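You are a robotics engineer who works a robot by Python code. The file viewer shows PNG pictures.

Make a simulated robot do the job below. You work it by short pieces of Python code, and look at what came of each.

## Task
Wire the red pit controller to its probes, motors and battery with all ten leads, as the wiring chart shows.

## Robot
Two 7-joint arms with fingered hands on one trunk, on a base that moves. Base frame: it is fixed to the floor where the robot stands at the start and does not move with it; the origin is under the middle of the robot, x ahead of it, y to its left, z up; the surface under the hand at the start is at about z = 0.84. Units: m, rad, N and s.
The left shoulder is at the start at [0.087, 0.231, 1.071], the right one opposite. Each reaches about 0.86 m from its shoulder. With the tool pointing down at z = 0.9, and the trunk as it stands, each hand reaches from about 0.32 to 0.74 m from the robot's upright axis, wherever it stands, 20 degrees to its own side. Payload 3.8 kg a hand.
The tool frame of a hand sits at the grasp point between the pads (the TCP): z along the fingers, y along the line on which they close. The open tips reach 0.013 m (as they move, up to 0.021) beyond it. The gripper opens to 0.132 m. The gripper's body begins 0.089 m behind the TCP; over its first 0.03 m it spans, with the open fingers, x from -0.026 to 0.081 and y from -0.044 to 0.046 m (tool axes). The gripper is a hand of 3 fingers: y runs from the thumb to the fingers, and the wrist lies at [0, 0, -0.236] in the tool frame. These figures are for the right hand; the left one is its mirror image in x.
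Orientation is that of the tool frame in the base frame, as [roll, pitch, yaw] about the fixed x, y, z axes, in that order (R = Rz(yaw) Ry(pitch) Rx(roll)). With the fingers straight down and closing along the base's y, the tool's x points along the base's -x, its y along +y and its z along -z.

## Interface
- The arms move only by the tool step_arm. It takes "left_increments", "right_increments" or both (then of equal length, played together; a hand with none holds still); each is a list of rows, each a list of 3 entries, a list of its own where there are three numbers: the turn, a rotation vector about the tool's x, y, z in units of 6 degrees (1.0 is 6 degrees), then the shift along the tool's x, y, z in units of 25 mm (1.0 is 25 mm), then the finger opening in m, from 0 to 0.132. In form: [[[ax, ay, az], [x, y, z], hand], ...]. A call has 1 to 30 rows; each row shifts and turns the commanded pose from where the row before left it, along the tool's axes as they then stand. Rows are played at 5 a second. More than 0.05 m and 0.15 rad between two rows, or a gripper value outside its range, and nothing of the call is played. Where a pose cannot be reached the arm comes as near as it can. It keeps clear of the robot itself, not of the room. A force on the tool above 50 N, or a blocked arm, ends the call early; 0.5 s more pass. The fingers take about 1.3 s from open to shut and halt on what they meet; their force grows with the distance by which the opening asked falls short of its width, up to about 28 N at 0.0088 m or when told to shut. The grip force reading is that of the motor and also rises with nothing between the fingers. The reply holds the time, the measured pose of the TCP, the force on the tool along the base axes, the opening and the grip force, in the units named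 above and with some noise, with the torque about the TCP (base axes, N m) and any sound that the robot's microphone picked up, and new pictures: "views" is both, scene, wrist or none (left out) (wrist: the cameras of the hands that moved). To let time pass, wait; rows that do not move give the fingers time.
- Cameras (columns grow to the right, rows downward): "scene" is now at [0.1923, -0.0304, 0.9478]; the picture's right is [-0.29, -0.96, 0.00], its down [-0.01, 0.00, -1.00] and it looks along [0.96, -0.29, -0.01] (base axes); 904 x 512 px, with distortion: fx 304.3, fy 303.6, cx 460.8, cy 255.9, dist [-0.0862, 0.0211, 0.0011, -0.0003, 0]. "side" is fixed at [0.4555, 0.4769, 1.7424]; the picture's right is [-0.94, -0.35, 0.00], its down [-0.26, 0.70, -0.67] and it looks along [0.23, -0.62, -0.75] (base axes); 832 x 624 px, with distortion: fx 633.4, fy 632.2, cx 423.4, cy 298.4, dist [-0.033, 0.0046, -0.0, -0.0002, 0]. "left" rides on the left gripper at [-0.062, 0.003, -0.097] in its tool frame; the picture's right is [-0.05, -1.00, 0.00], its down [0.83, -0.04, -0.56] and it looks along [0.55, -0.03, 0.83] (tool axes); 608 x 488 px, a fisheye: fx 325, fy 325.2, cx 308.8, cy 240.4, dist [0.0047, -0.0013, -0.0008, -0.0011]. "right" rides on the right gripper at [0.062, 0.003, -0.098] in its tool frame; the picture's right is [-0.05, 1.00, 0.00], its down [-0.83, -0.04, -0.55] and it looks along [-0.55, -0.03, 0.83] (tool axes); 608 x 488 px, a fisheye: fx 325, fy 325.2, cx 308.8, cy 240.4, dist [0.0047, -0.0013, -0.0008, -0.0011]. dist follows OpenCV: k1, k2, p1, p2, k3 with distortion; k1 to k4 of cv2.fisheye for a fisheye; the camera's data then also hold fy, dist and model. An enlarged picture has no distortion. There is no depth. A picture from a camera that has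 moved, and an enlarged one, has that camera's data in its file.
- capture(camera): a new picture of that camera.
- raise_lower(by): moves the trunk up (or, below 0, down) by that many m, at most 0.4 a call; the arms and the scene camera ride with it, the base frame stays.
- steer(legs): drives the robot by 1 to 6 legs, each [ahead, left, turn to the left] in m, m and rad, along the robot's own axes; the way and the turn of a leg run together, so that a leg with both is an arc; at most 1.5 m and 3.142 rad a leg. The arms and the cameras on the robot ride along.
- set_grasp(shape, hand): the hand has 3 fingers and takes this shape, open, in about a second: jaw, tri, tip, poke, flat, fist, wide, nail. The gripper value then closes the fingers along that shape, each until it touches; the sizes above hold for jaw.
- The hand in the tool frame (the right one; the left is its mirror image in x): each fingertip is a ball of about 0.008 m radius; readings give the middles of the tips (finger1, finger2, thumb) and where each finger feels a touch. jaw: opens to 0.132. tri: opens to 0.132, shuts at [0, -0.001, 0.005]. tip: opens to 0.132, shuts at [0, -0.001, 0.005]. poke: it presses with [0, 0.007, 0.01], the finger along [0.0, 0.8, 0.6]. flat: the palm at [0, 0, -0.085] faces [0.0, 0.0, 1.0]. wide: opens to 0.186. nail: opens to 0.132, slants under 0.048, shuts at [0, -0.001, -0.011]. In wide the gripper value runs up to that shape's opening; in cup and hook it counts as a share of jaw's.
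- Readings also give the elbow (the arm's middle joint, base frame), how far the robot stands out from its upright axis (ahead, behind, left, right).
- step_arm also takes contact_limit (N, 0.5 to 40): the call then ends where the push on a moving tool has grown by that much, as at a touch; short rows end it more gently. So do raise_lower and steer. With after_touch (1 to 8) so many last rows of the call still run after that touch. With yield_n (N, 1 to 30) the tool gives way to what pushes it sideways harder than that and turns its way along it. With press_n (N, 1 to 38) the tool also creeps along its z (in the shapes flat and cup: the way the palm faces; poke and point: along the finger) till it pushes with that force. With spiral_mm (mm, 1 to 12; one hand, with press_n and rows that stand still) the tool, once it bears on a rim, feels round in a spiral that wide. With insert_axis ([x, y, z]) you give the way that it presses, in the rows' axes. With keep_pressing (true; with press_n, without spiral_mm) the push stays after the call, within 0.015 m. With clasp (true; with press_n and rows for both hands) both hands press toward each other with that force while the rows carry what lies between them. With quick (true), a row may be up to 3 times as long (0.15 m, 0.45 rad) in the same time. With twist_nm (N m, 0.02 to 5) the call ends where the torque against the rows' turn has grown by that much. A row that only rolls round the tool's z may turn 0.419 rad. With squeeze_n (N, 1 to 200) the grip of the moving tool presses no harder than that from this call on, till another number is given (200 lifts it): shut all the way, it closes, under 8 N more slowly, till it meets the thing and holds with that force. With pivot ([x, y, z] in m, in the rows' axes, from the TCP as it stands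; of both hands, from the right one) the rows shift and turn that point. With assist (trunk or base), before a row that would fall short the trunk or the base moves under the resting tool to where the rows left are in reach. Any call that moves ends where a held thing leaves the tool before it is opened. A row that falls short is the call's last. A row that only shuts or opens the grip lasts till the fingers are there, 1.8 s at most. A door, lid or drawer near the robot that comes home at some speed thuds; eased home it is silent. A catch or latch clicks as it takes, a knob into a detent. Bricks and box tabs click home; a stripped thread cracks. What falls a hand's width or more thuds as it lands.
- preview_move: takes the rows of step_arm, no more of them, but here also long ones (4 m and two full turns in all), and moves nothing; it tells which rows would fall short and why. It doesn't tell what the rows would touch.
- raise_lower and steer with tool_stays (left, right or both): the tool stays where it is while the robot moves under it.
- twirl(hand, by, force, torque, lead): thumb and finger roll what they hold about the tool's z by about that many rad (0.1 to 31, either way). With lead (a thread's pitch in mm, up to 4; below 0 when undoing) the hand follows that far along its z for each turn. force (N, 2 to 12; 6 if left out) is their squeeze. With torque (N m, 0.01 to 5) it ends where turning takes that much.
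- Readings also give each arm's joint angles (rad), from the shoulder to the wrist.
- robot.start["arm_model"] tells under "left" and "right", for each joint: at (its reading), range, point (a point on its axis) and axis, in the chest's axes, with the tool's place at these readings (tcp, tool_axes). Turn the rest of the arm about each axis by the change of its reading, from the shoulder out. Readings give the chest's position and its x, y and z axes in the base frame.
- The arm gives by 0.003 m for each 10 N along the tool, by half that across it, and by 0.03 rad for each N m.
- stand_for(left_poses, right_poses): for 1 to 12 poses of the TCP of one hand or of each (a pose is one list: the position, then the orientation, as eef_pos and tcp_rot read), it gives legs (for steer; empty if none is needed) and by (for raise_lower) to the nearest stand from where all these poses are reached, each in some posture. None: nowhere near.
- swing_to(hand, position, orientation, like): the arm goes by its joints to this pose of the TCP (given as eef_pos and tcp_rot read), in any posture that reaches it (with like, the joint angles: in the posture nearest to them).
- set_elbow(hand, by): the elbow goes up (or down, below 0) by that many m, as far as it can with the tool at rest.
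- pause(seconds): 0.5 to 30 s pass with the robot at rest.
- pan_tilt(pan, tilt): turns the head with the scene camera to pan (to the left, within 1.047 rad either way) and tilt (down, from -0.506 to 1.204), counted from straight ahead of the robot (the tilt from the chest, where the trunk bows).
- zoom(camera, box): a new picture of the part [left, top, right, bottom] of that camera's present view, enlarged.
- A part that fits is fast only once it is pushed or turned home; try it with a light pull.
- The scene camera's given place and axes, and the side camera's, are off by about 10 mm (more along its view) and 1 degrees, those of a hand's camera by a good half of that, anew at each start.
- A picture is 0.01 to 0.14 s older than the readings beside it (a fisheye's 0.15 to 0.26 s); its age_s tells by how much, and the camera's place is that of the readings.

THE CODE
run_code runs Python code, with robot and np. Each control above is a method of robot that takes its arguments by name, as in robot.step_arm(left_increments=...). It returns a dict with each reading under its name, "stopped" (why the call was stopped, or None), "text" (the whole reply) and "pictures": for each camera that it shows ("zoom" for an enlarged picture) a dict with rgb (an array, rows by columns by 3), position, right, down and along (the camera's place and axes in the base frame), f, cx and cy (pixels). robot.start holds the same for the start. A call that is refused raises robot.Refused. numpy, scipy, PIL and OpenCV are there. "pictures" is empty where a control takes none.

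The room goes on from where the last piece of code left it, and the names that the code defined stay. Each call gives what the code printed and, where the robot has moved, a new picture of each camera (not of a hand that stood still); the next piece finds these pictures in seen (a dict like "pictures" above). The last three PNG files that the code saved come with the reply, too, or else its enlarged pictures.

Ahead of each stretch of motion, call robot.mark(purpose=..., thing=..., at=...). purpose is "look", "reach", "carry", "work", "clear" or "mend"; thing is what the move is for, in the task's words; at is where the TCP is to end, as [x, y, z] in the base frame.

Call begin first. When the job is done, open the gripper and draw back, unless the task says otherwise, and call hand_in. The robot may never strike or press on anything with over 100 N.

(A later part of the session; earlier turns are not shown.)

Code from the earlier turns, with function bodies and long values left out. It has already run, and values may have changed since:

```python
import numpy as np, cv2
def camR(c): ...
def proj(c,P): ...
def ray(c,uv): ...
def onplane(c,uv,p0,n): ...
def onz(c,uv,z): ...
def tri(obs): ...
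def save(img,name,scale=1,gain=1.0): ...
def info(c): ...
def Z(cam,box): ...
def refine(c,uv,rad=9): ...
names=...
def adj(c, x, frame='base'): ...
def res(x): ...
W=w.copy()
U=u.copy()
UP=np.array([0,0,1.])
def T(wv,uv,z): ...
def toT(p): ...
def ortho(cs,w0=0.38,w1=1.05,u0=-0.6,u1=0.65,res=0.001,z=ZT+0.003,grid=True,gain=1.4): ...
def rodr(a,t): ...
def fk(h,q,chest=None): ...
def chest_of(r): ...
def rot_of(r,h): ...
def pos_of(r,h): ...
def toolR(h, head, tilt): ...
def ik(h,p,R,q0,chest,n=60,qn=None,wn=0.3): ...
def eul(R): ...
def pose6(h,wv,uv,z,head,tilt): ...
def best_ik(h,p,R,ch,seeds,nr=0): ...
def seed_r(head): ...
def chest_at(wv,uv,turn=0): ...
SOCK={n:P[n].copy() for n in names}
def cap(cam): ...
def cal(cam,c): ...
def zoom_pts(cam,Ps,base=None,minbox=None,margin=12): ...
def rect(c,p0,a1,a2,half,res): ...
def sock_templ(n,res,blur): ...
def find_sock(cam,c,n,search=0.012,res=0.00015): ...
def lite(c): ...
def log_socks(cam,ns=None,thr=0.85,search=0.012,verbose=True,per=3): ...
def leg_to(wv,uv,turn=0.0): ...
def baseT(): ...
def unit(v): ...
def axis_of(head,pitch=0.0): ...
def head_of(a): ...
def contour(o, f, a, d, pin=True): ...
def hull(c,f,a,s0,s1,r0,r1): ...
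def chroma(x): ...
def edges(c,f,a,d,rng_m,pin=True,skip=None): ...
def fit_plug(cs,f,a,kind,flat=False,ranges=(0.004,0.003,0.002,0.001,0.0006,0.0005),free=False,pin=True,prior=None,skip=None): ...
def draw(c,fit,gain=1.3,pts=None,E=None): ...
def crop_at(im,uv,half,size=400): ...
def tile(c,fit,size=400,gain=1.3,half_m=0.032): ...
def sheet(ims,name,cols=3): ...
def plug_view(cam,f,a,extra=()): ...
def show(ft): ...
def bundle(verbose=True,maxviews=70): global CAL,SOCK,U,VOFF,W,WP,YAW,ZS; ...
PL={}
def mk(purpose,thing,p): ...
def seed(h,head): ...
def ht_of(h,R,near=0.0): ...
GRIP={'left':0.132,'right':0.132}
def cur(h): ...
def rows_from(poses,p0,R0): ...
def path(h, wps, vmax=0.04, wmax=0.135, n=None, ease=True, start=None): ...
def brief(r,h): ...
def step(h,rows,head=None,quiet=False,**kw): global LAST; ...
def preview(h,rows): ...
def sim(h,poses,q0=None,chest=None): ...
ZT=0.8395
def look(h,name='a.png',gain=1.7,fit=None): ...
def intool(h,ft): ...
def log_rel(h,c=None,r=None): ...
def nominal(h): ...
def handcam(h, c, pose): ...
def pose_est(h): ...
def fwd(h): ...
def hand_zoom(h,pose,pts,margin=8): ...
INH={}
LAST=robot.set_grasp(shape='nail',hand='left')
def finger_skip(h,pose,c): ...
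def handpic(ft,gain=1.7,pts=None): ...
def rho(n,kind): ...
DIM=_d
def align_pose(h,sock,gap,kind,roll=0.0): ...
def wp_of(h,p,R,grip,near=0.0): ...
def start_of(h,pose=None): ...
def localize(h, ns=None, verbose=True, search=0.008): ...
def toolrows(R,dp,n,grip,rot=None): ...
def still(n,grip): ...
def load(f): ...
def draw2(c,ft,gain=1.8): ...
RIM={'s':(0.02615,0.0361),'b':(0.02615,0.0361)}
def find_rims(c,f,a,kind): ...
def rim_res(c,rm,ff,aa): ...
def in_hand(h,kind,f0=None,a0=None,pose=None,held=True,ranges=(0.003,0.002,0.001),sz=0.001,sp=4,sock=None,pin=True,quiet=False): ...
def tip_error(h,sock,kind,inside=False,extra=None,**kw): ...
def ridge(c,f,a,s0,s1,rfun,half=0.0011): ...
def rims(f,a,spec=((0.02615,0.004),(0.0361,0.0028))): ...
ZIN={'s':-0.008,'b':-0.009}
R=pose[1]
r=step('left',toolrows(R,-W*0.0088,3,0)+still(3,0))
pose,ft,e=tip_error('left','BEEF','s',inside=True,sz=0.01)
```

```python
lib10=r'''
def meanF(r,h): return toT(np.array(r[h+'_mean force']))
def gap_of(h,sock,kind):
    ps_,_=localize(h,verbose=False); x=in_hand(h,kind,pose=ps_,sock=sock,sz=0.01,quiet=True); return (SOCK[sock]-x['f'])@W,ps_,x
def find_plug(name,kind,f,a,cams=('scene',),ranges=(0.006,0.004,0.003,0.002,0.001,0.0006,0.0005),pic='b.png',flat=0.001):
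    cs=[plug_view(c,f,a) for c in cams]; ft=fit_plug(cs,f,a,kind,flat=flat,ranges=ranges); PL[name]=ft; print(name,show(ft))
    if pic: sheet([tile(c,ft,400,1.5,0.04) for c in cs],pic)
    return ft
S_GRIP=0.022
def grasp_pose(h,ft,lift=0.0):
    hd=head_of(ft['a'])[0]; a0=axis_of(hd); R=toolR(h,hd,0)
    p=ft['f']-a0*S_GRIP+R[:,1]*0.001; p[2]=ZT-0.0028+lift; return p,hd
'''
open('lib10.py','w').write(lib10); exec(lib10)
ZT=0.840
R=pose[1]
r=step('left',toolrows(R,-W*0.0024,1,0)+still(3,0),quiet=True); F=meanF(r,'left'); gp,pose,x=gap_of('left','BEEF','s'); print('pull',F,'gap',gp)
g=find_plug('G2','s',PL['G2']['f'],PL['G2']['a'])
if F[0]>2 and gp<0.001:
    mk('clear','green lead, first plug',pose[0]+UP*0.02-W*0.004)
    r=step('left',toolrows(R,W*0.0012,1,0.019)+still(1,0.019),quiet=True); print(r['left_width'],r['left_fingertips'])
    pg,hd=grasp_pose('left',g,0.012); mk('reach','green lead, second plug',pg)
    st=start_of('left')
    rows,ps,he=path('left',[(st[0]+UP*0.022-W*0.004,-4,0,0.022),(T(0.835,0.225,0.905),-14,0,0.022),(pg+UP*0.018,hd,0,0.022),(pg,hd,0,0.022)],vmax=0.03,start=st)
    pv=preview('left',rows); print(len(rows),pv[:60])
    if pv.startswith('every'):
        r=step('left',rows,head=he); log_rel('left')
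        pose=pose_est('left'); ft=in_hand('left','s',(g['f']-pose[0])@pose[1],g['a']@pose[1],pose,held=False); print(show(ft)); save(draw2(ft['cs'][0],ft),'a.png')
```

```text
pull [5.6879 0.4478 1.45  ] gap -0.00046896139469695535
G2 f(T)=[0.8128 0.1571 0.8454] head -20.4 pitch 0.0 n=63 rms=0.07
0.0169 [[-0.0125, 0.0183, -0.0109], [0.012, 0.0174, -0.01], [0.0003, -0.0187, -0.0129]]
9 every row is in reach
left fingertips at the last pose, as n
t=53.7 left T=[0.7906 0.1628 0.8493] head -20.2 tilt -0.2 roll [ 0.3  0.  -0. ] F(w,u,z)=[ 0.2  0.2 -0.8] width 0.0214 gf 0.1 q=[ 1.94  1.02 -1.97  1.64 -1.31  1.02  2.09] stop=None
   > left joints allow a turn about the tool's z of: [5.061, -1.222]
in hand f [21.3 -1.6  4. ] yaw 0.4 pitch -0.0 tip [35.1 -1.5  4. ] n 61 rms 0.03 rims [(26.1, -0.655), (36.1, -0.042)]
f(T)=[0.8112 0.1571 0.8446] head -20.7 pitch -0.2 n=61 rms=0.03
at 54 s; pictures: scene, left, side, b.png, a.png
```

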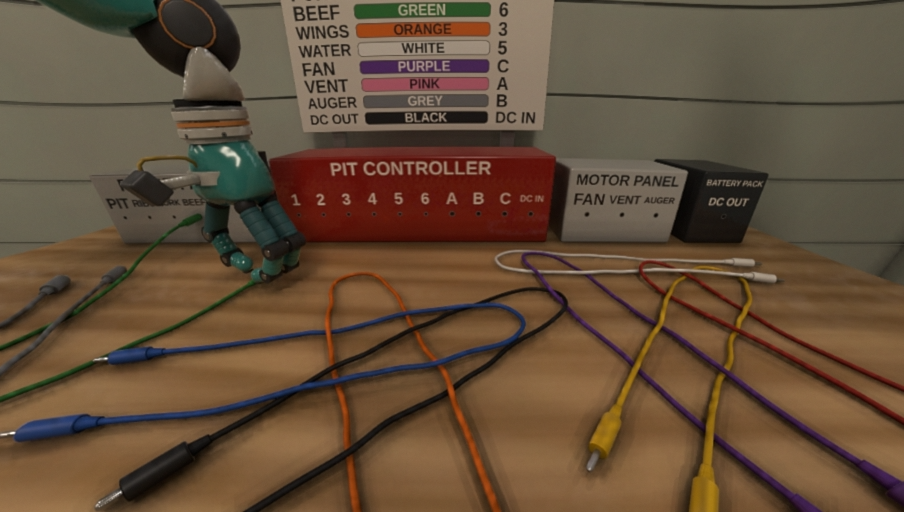

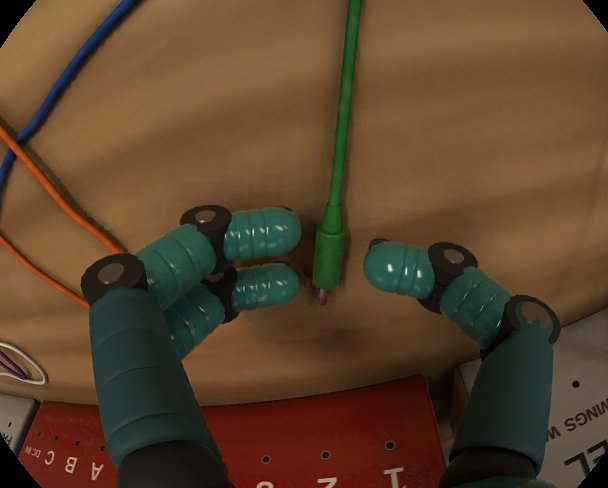

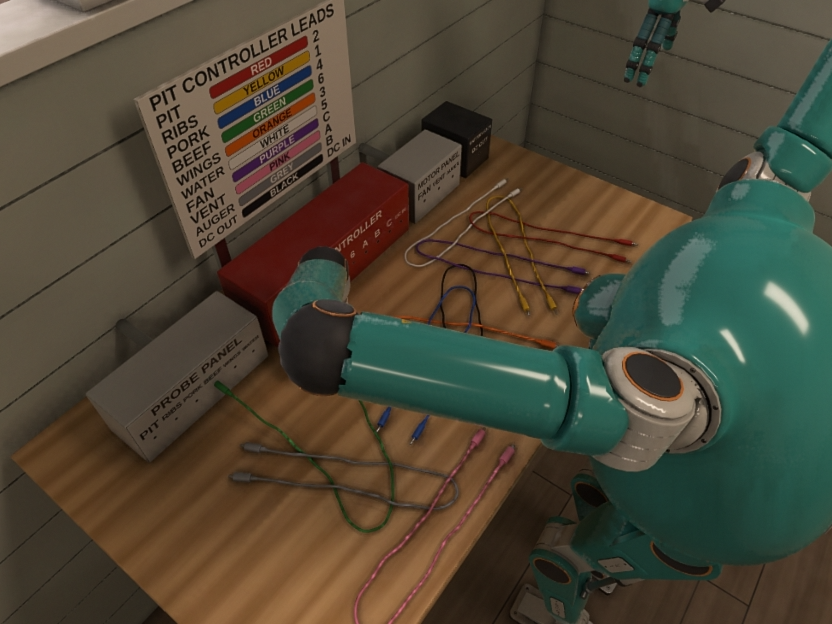

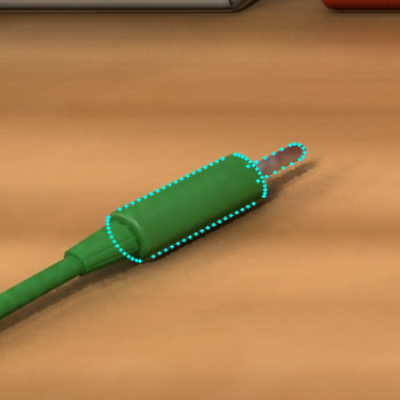

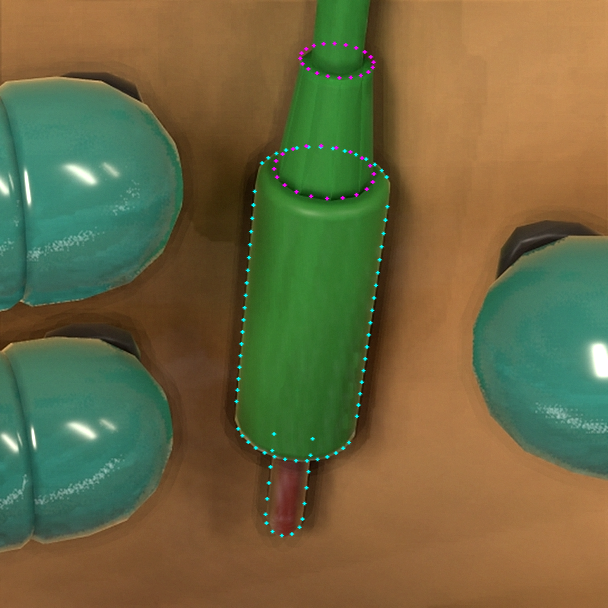

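```python
lib11=r'''
def pick(h,thing,ft,kind,squeeze=14,lift=0.021,s=None):
    # from just over the plug: line up, nails down, shut, lift a little
    fw=fwd(h); s=s or S_GRIP; yaw=np.arcsin(ft['at'][1])*fw[0]; mid=ft['ft']-ft['at']*s
    d=np.array([mid[0],mid[1]+0.0013,0.0]); dz=ft['ft'][2]+DIM[kind]['rb']+0.003; g=GRIP[h]
    pt,Rt=pose_est(h); mk('reach',thing,pt+Rt@(d+[0,0,dz]))
    if abs(yaw)<0.015: yaw=0
    rows=[[[0,0,float(yaw/np.radians(6)/2)],[float(d[0]/0.05),float(d[1]/0.05),float((dz-0.003)/0.05)],g]]*2+still(3,g)
    r=step(h,rows,press_n=3,quiet=True)
    for _ in range(3):
        if r[h+'_wrist_force'][2]>1.8 or r['stopped']: break
        r=step(h,still(2,g),press_n=3,quiet=True)
    brief(r,h)
    r=step(h,still(4,0),press_n=3,squeeze_n=squeeze,quiet=True)
    if r[h+'_gripper_force']<0.7*squeeze: r=step(h,still(2,0),press_n=3,quiet=True)
    brief(r,h); x=in_hand(h,kind,fw*s+np.array([0,-0.003,ZIN[kind]]),unit(fw+[0,-0.05,0]))
    if lift:
        mk('carry',thing,pos_of(LAST,h)+UP*lift); n=int(round((lift-0.005)/0.008))
        r=step(h,[[[0,0,0],[0,0,-0.2],0.0]]+[[[0,0,0],[0,0,-0.32],0.0]]*n); log_rel(h)
        x=in_hand(h,kind,x['ft'],x['at'])
    INH[h]=(x['ft'],x['at']); save(draw2(x['cs'][0],x),'a.png'); return x
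'''
open('lib11.py','w').write(lib11); exec(lib11)
S_GRIP=0.0222
x=pick('left','green lead, second plug',ft,'s')
```

```text
t=55.2 left T=[0.7897 0.1641 0.836 ] head -20.2 tilt -0.2 roll [ 0.1  0.  -0. ] F(w,u,z)=[-0.4  0.3  6.5] width 0.0222 gf 0.0 q=[ 1.91  1.01 -1.97  1.63 -1.32  1.    2.09] stop=None
   > left_mean force: [-0.62, 0.18, 3.65]
   > left_touch: [[-0.0113, 0.0164, -0.0031], [0.0115, 0.0169, -0.0034], [-0.0008, -0.0198, -0.0033]]
   > right_mean force: [0.49, 0.01, 0.13]
   > left joints allow a turn about the tool's z of: [5.061, -1.222]
t=56.5 left T=[0.7898 0.164  0.8358] head -20.2 tilt -0.2 roll [ 0.3  0.  -0. ] F(w,u,z)=[0.5 0.3 2.1] width 0.0056 gf 13.4 q=[ 1.91  1.01 -1.98  1.63 -1.33  1.    2.09] stop=None
   > left_mean force: [-0.33, -0.26, 3.15]
   > left_touch: [[-0.0113, 0.002, -0.0107], [0.0111, 0.0048, -0.009], [0.0002, -0.0056, -0.0111]]
   > right_mean force: [-0.03, 0.03, -0.25]
   > left joints allow a turn about the tool's z of: [5.061, -1.222]
in hand f [21.2 -3.7 -8.5] yaw -3.0 pitch -0.8 tip [35.  -4.4 -8.4] n 26 rms 0.04 rims [(26.05, -0.683), (36.2, -0.037)]
t=57.6 left T=[0.7911 0.164  0.8562] head -20.2 tilt -0.3 roll [ 0.1  0.  -0. ] F(w,u,z)=[-0.5  0.8 -0.5] width 0.0041 gf 13.8 q=[ 1.95  1.04 -1.96  1.65 -1.31  1.03  2.08] stop=None
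   > left_touch: [[-0.0112, 0.0034, -0.0093], [0.0106, 0.004, -0.01], [-0.0003, -0.0058, -0.0103]]
   > left joints allow a turn about the tool's z of: [5.061, -1.222]
in hand f [21.6 -3.1 -7.8] yaw -2.3 pitch -0.4 tip [35.4 -3.7 -7.7] n 27 rms 0.08 rims [(26.1, -0.644), (36.2, -0.012)]
at 58 s; pictures: scene, left, side, a.png
```

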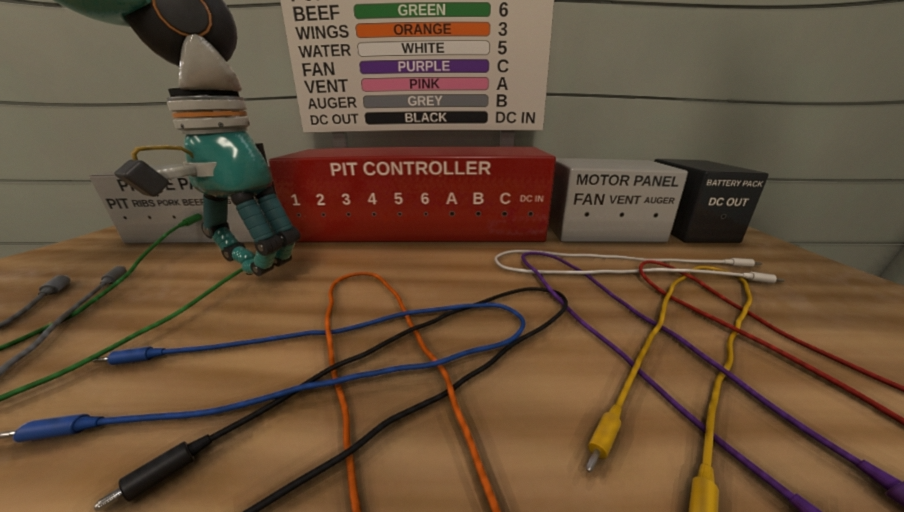

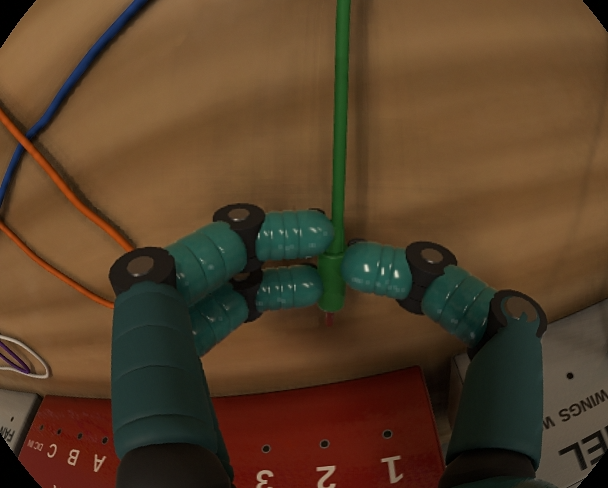

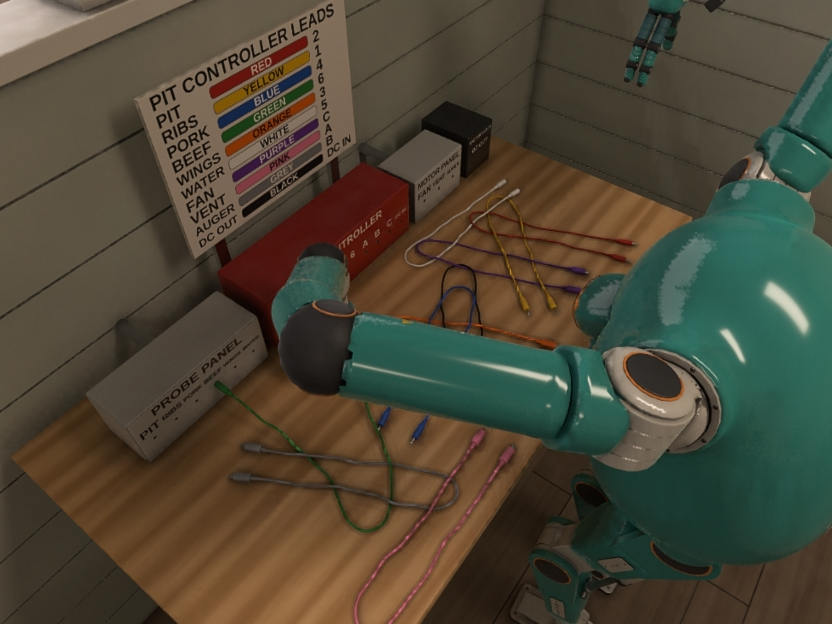

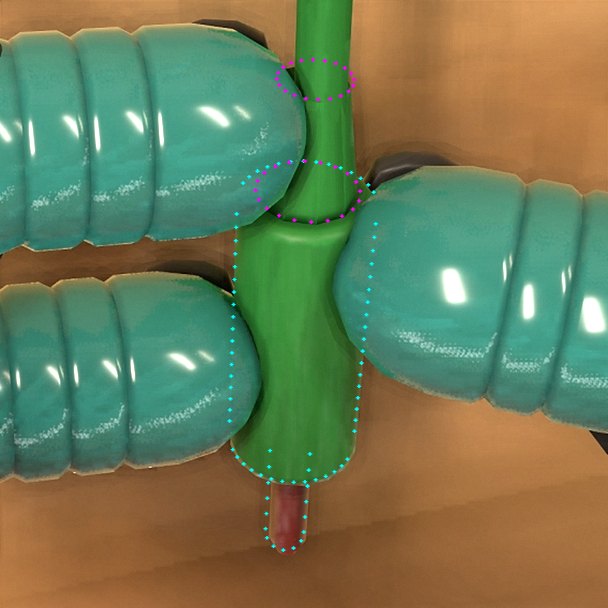

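```python
lib12=r'''
def carry(h,thing,sock,kind,via=(),gap=0.006,roll=0.0,vmax=0.03,near=0.0,back=0.022):
    p,R=align_pose(h,sock,gap,kind,roll); mk('carry',thing+' to '+sock,p); st=start_of(h); e=wp_of(h,p,R,0.0,near)
    pre=(p-W*back+UP*0.003,)+e[1:]
    rows,ps,he=path(h,list(via)+[pre,e],vmax=vmax,start=st)
    pv=preview(h,rows); print(len(rows),pv.split('\n')[0][:300],'| sim',sim(h,ps)[1:])
    if not pv.startswith('every'): return None
    r=step(h,rows,head=he); log_rel(h)
    if r['stopped']: return None
    pose,ft,e=tip_error(h,sock,kind); INH[h]=(ft['ft'],ft['at']); return pose,ft,e
'''
open('lib12.py','w').write(lib12); exec(lib12)
pose,ft,e=carry('left','green lead, second plug','6','s',via=[(T(0.815,0.09,0.882),-14,0,0.0)])
```

```text
9 every row is in reach | sim (np.float64(0.0), np.float64(0.52))
t=59.9 left T=[ 0.8668 -0.0232  0.8784] head -2.4 tilt 0.6 roll [-0.1 -0.  -0. ] F(w,u,z)=[-0.4  1.  -0.4] width 0.0041 gf 13.5 q=[ 1.96  0.47 -1.83  1.02 -1.14  1.21  2.37] stop=None
   > left_touch: [[-0.0109, 0.0012, -0.0087], [0.0111, 0.0039, -0.0098], [0.0003, -0.0064, -0.0099]]
   > left joints allow a turn about the tool's z of: [5.411, -0.698]
localize ['2', '5', '6', 'DCIN'] shift [ 0.9 -0.6  1.3] res 0.1
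in hand f [21.3 -3.1 -8.4] yaw -2.1 pitch -0.2 tip [35.1 -3.6 -8.3] n 27 rms 0.04 rims [(26.05, -0.704), (36.2, -0.035)]
tip - socket (w,u,z) mm [-6.9 -2.8  3.5] face gap 20.7 head -0.3 pitch 0.4
at 60 s; pictures: scene, left, side, a.png
```

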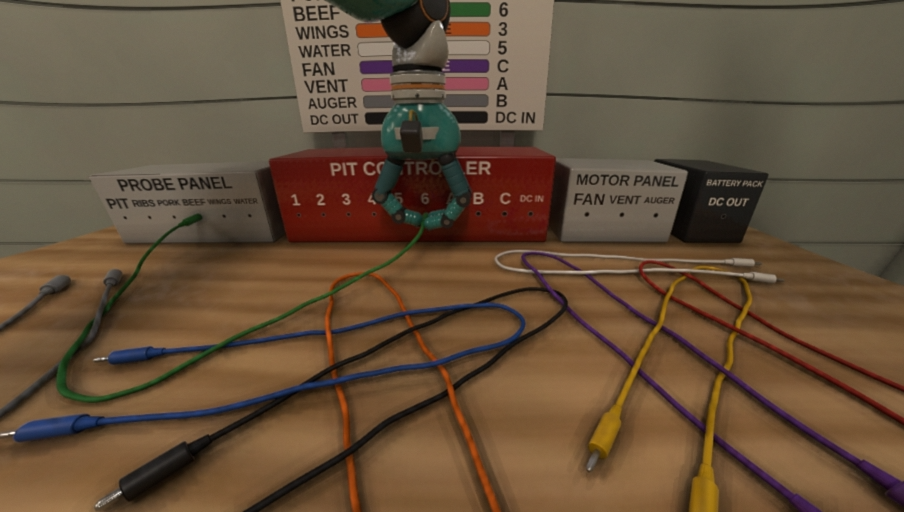

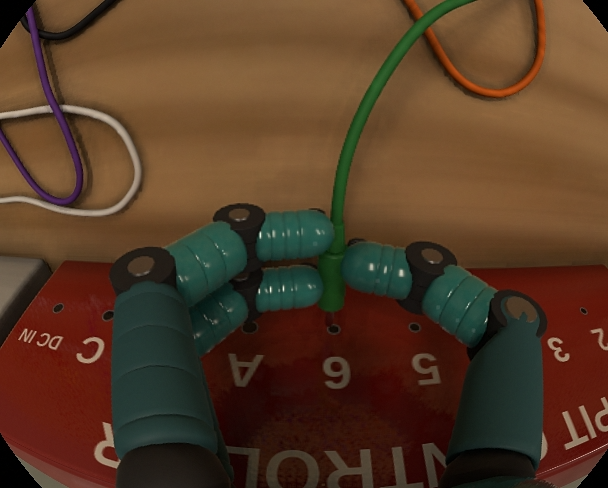

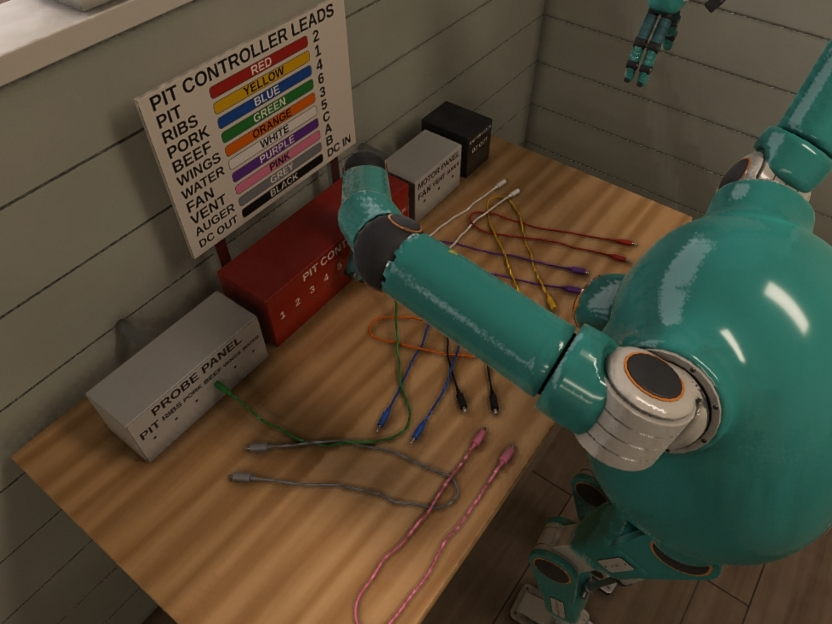

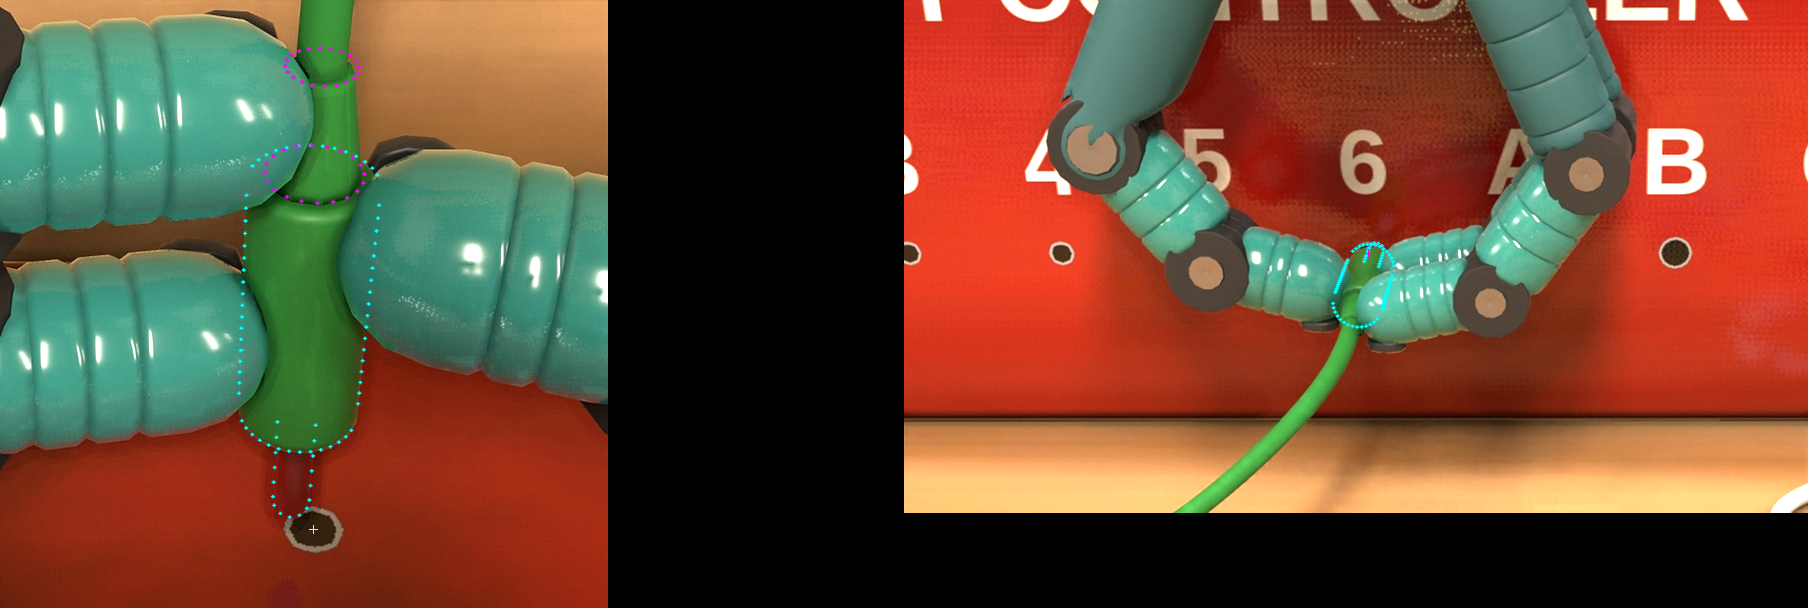

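```python
lib13=r'''
def scene_local(sock,pts):
    # scene enlargement, shifted so that the neighbouring sockets fit
    i=names.index(sock); base=cap('scene'); offs=[]
    for n in sorted(names,key=lambda n:abs((SOCK[n]-SOCK[sock])@U))[:7]:
        uv=proj(cal('scene',base),SOCK[n])[0]
        if not(10<uv[0]<894): continue
        f=find_sock('scene',zoom_pts('scene',[SOCK[n]],base),n,0.004)
        if f and f['score']>(0.93 if n!='DCOUT' else 0.8): offs.append(f['off'])
        if len(offs)>=3: break
    o=np.median(offs,0) if offs else np.zeros(2); c=cal('scene',zoom_pts('scene',pts,base)); c['position']=c['position']-U*o[0]-UP*o[1]; return c,o
def stereo(h,ft,pose,sock,kind):
    c2,o=scene_local(sock,[ft['f']]); c1=ft['cs'][0]; sk2=finger_skip(h,pose,c2); d=DIM[kind]
    E=[e for e in edges(c2,ft['f'],ft['a'],d,0.002,False,lambda P_,k: k!=1 or sk2(P_,k))]
    v=unit(ft['f']-c1['position']); out=[]
    for i,p,n,wt,sc in E:
        q=[proj(c2,contour(c2['position'],ft['f']+v*t,ft['a'],d,False)[0])[i] for t in (0,0.001)]; g=(q[1]-q[0])@n
        if abs(g)>0.4*sc*1e-3: out.append((p-q[0])@n/g)
    print('scene off',np.round(o*1e3,1),'depth along the hand camera ray (mm):',np.round(out,1))
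    m=proj(c2,ft['f'])[0]; save(np.hstack([crop_at(draw(c2,None,1.7),m,80,600),crop_at(draw(c2,ft,1.7,[SOCK[sock]]),m,80,600)]),'b.png')
    return (np.median(out)*1e-3*v if len(out)>=4 else None)
'''
open('lib13.py','w').write(lib13); exec(lib13)
dv=stereo('left',ft,pose,'6','s'); print(None if dv is None else toT(dv)*1e3)
```

```text
scene off [0.1 0. ] depth along the hand camera ray (mm): [0.9 1.  0.5]
None
at 60 s; pictures: b.png
```

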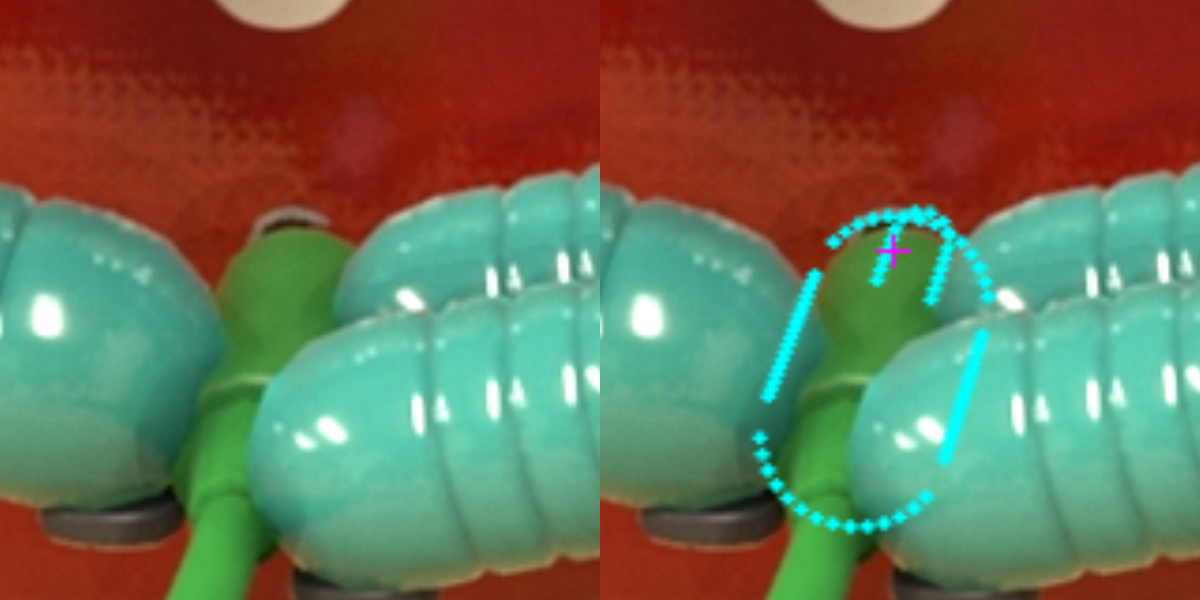

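```python
for k in DIM:
    DIM[k]={a:v*1.007 for a,v in DIM[k].items()}; RIM[k]=tuple(v*1.007 for v in RIM[k])
ZIN={'s':-0.0075,'b':-0.0085}
lib14=r'''
def line_up(h,thing,sock,kind,pose,ft,gap=0.003,bias=0.0):
    tip=ft['f']+ft['a']*ft['d']['Lp']; d=SOCK[sock]-W*gap+UP*bias-tip; rot=np.cross(ft['a'],W)
    if np.linalg.norm(rot)<0.012: rot=rot*0
    d=d+np.cross(rot,pose[0]-tip); mk('carry',thing+' to '+sock,pose[0]+d)
    r=step(h,toolrows(pose[1],d,2,0,rot),quiet=True); log_rel(h)
    pose,ft,e=tip_error(h,sock,kind); INH[h]=(ft['ft'],ft['at']); return pose,ft,e
'''
open('lib14.py','w').write(lib14); exec(lib14)
pose,ft,e=tip_error('left','6','s')
pose,ft,e=line_up('left','green lead, second plug','6','s',pose,ft)
dv=stereo('left',ft,pose,'6','s')
```

```text
localize ['2', '5', '6', 'DCIN'] shift [ 0.9 -0.6  1.3] res 0.1
in hand f [21.8 -3.1 -7.8] yaw -2.1 pitch -0.4 tip [35.7 -3.6 -7.7] n 27 rms 0.04 rims [(26.23, -0.701), (36.45, -0.033)]
tip - socket (w,u,z) mm [-6.2 -2.8  3. ] face gap 20.1 head -0.3 pitch 0.3
localize ['2', '5', 'C', 'DCIN'] shift [ 0.6 -1.4  1.4] res 0.0
in hand f [22.  -3.2 -7.7] yaw -2.2 pitch -0.0 tip [35.9 -3.7 -7.6] n 26 rms 0.04 rims [(26.28, -0.691), (36.45, -0.032)]
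tip - socket (w,u,z) mm [-2.5  0.4 -0.5] face gap 16.4 head -0.3 pitch 0.7
scene off [ 0.1 -0. ] depth along the hand camera ray (mm): [-0.6 -0.2 -0. ]
at 61 s; pictures: scene, left, side, a.png, b.png
```

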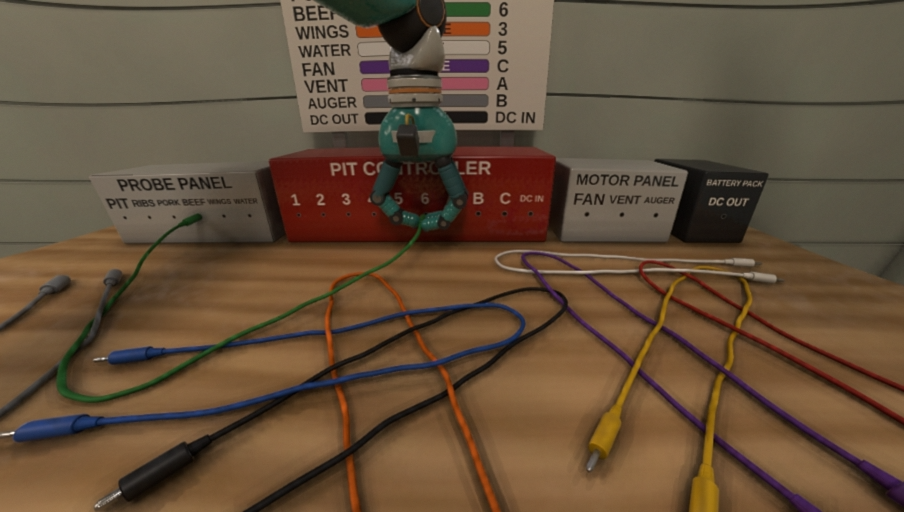

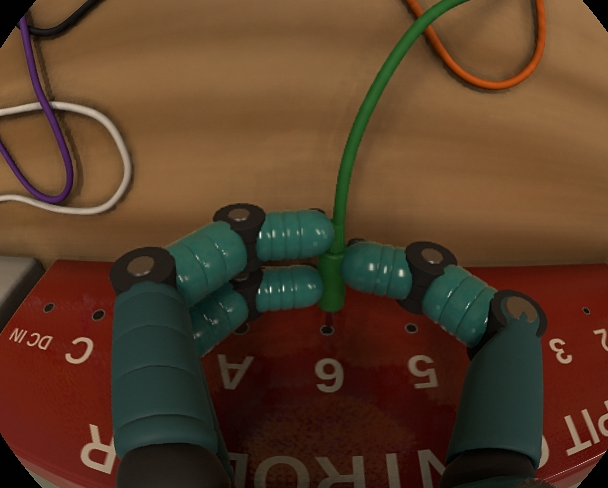

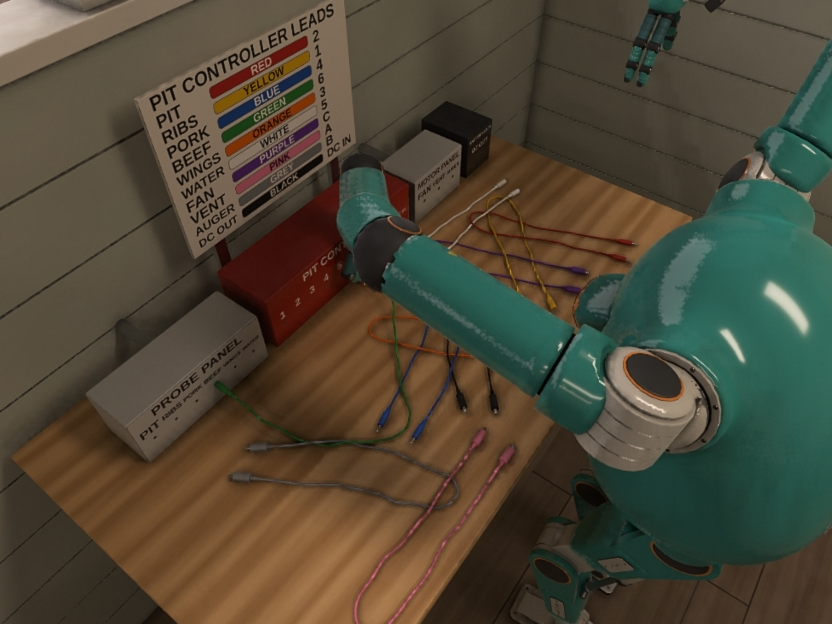

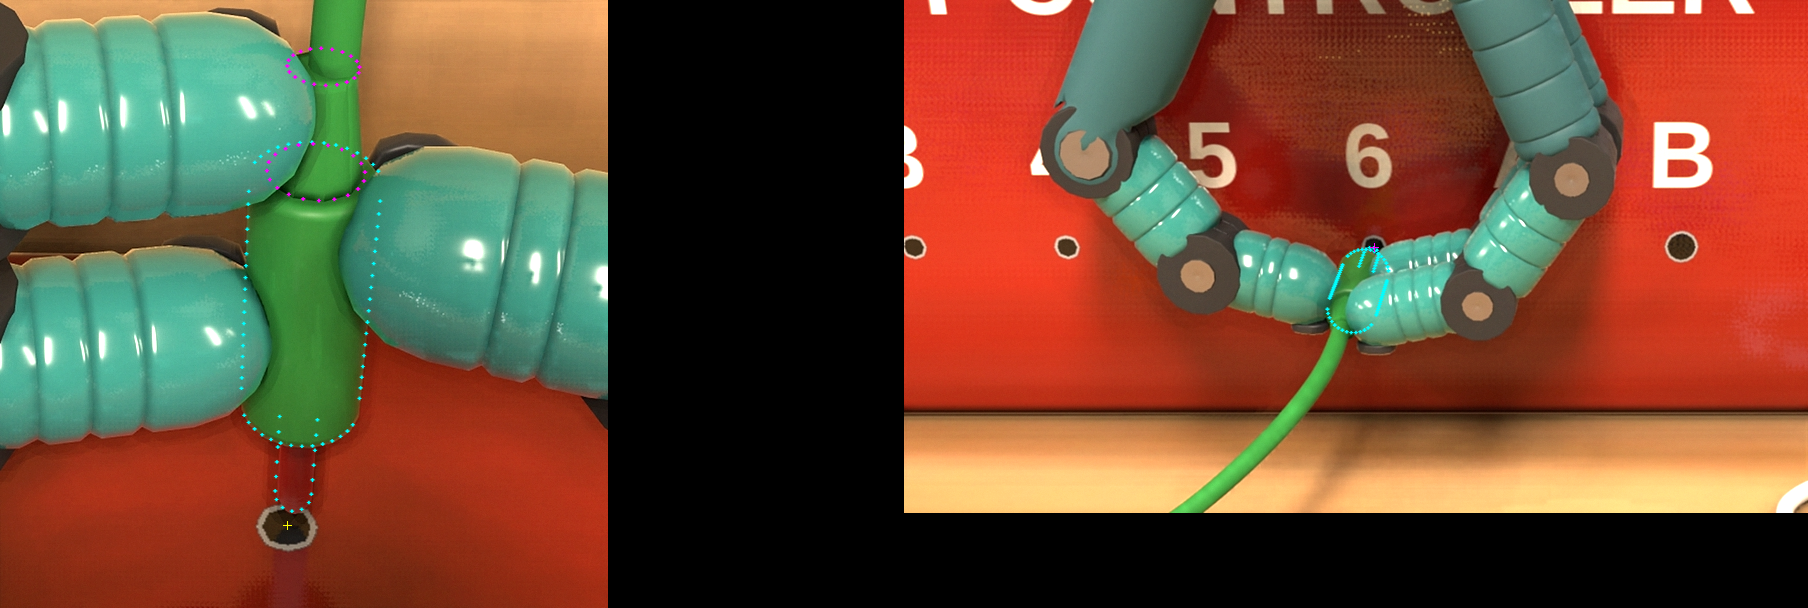

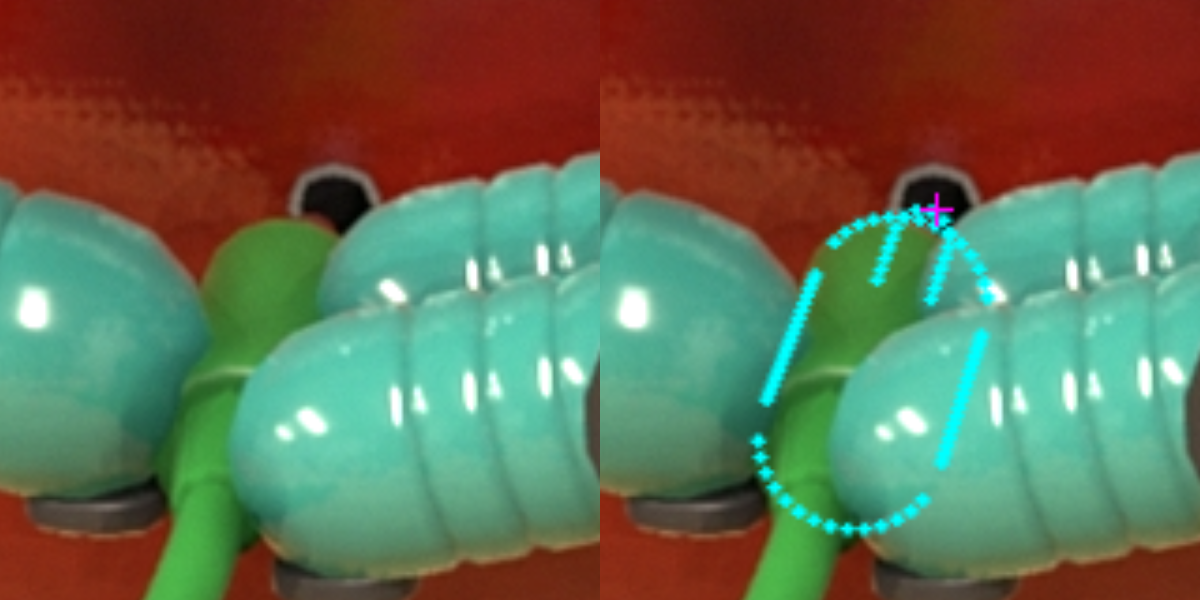

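```python
lib15=r'''
def heard(r): return [l for l in r['text'].split('\n') if l.startswith('heard')]
def enter(h,thing,sock,kind,pose,e,depth=None,lim=8,zb=0.0003,squeeze=22):
    R=pose[1]; depth=depth or (0.007 if kind=='s' else 0.005); mk('work',thing+' into '+sock,pose[0]-T(*e)+W*DIM[kind]['Lp'])
    first=max(-e[0]-0.0015,0.0); rest=depth-e[0]-first
    rows=toolrows(R,W*first-U*e[1]-UP*(e[2]-zb),1,0)+toolrows(R,W*rest,int(np.ceil(rest/0.0022)),0)+still(2,0)
    r=step(h,rows,contact_limit=lim,squeeze_n=squeeze,quiet=True); F=toT(np.array(r.get(h+'_mean force',r[h+'_wrist_force'])))
    print('entered: F',np.round(F,1),'tq',np.round(toT(np.array(r[h+'_torque'])),2),'gf',r[h+'_gripper_force'],heard(r),(r['stopped'] or '')[:60])
    pose,ft,e=tip_error(h,sock,kind,inside=True,sz=0.003); INH[h]=(ft['ft'],ft['at']); return pose,ft,e,F
def push(h,thing,sock,kind,pose,ft,lim=24,corr=np.zeros(3),rot=None,extra=0.012):
    R=pose[1]; gap=(SOCK[sock]-ft['f'])@W; mk('work',thing+' into '+sock,pose[0]+W*gap); tot=gap+extra
    rows=toolrows(R,np.array(corr)+W*0.001,1,0,rot)+toolrows(R,W*(tot-0.001),int(np.ceil(tot/0.0025)),0)+still(2,0)
    r=step(h,rows,contact_limit=lim,quiet=True); F=toT(np.array(r.get(h+'_mean force',r[h+'_wrist_force']))); hd=heard(r)
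    print('pushed: F',np.round(F,1),'tq',np.round(toT(np.array(r[h+'_torque'])),2),'gf',r[h+'_gripper_force'],hd,(r['stopped'] or '')[:60],r.get(h+'_touch'))
    pose,ft,e=tip_error(h,sock,kind,inside=True,sz=0.003); INH[h]=(ft['ft'],ft['at']); return pose,ft,F,hd
def pull(h,thing,sock,kind,pose,F):
    R=pose[1]; mk('work',thing+', light pull at '+sock,pose[0]); d=max(-F[0],0)/1900+0.001
    r=step(h,toolrows(R,-W*d,max(1,int(np.ceil(d/0.004))),0)+still(3,0),quiet=True); F=meanF(r,h); hd=heard(r)
    for _ in range(3):
        if F[0]>2.2: break
        r=step(h,toolrows(R,-W*min(0.002,(3.3-F[0])/2800),1,0)+still(3,0),quiet=True); F=meanF(r,h); hd+=heard(r)
    gp,pose,x=gap_of(h,sock,kind); print('pull F',np.round(F,1),'gap %.1f'%(gp*1e3),hd); return F[0]>2.2 and gp<0.0012,pose,F
'''
open('lib15.py','w').write(lib15); exec(lib15)
pose,ft,e,F=enter('left','green lead, second plug','6','s',pose,e)
```

```text
entered: F [-3.6 -0.   0.2] tq [ 0.   -0.04  0.04] gf 22.2 [] 
localize ['2', '3', 'C', 'DCIN'] shift [ 1.  -0.7  1.2] res 0.1
in hand f [21.7 -3.1 -7.8] yaw -2.6 pitch 2.0 tip [35.6 -3.7 -8.3] n 15 rms 0.07 rims [(26.28, -0.687), (36.4, -0.032)]
tip - socket (w,u,z) mm [ 5.2 -0.1  0.2] face gap 8.7 head 0.1 pitch 2.6
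at 62 s; pictures: scene, left, side, a.png
```

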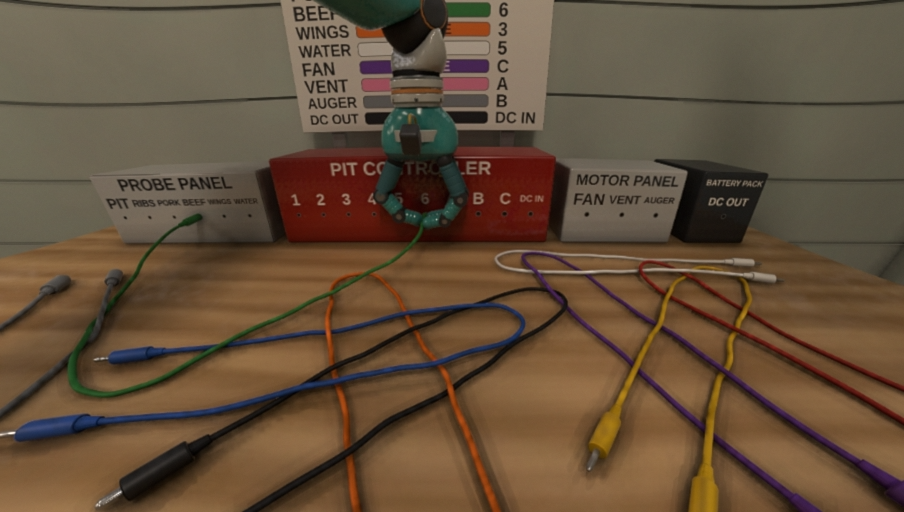

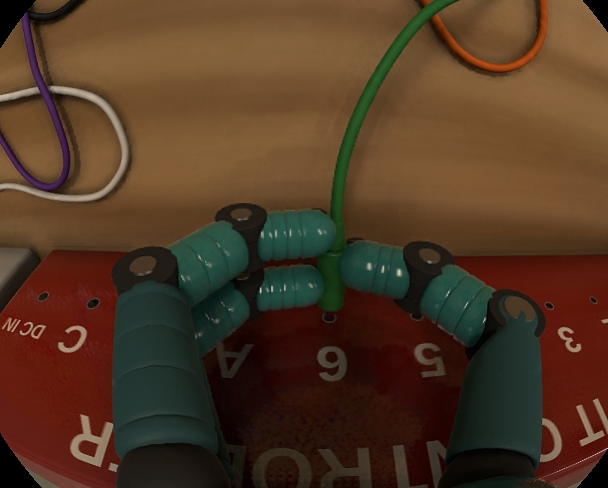

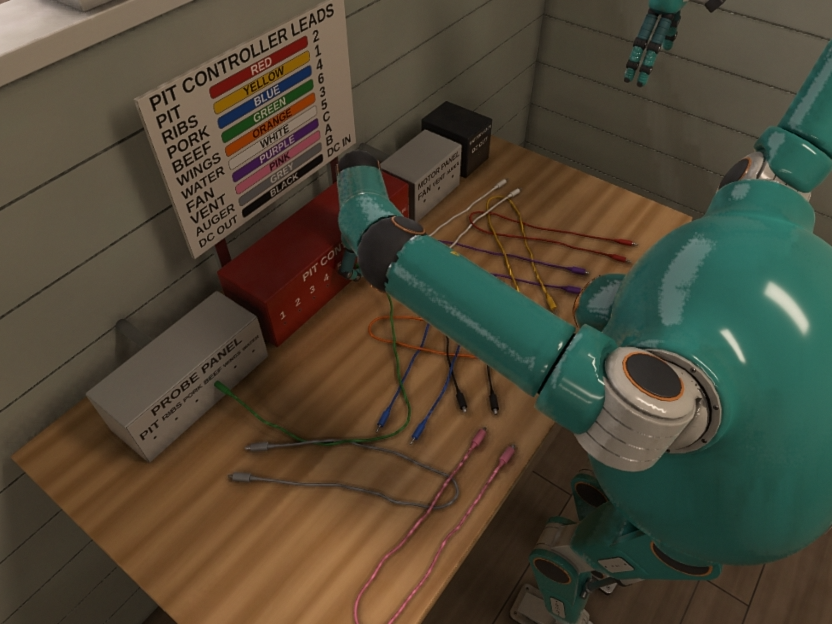

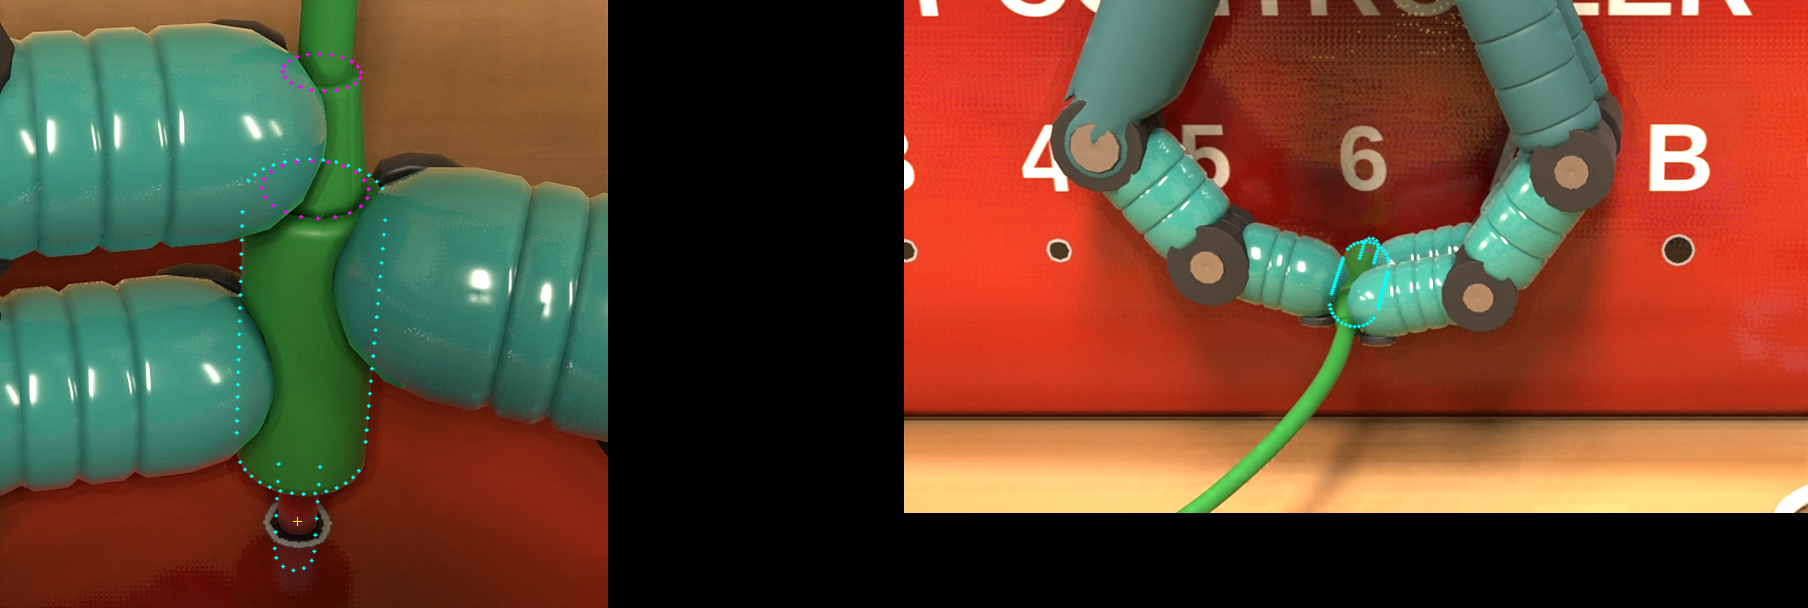

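```python
pose,ft,F,hd=push('left','green lead, second plug','6','s',pose,ft,lim=20,corr=UP*0.0008)
```

```text
pushed: F [-7.4  0.3  1.7] tq [ 0.03 -0.09  0.  ] gf 21.8 ['heard: snap'] stopped in row 10 (left hand): the force on the tool changed [[-0.0089, 0.003, -0.0068], [0.0111, 0.0045, -0.0091], [0.0014, -0.0056, -0.0089]]
localize ['3', 'C', 'DCIN'] shift [ 1.9 -1.3  1.1] res 0.1
in hand f [20.9 -3.2 -7.3] yaw -2.6 pitch 1.4 tip [34.8 -3.8 -7.7] n 14 rms 0.05 rims [(26.28, -0.608), (36.4, -0.043)]
tip - socket (w,u,z) mm [13.5 -0.1  0.4] face gap 0.4 head -0.2 pitch 1.6
at 65 s; pictures: scene, left, side, a.png
```

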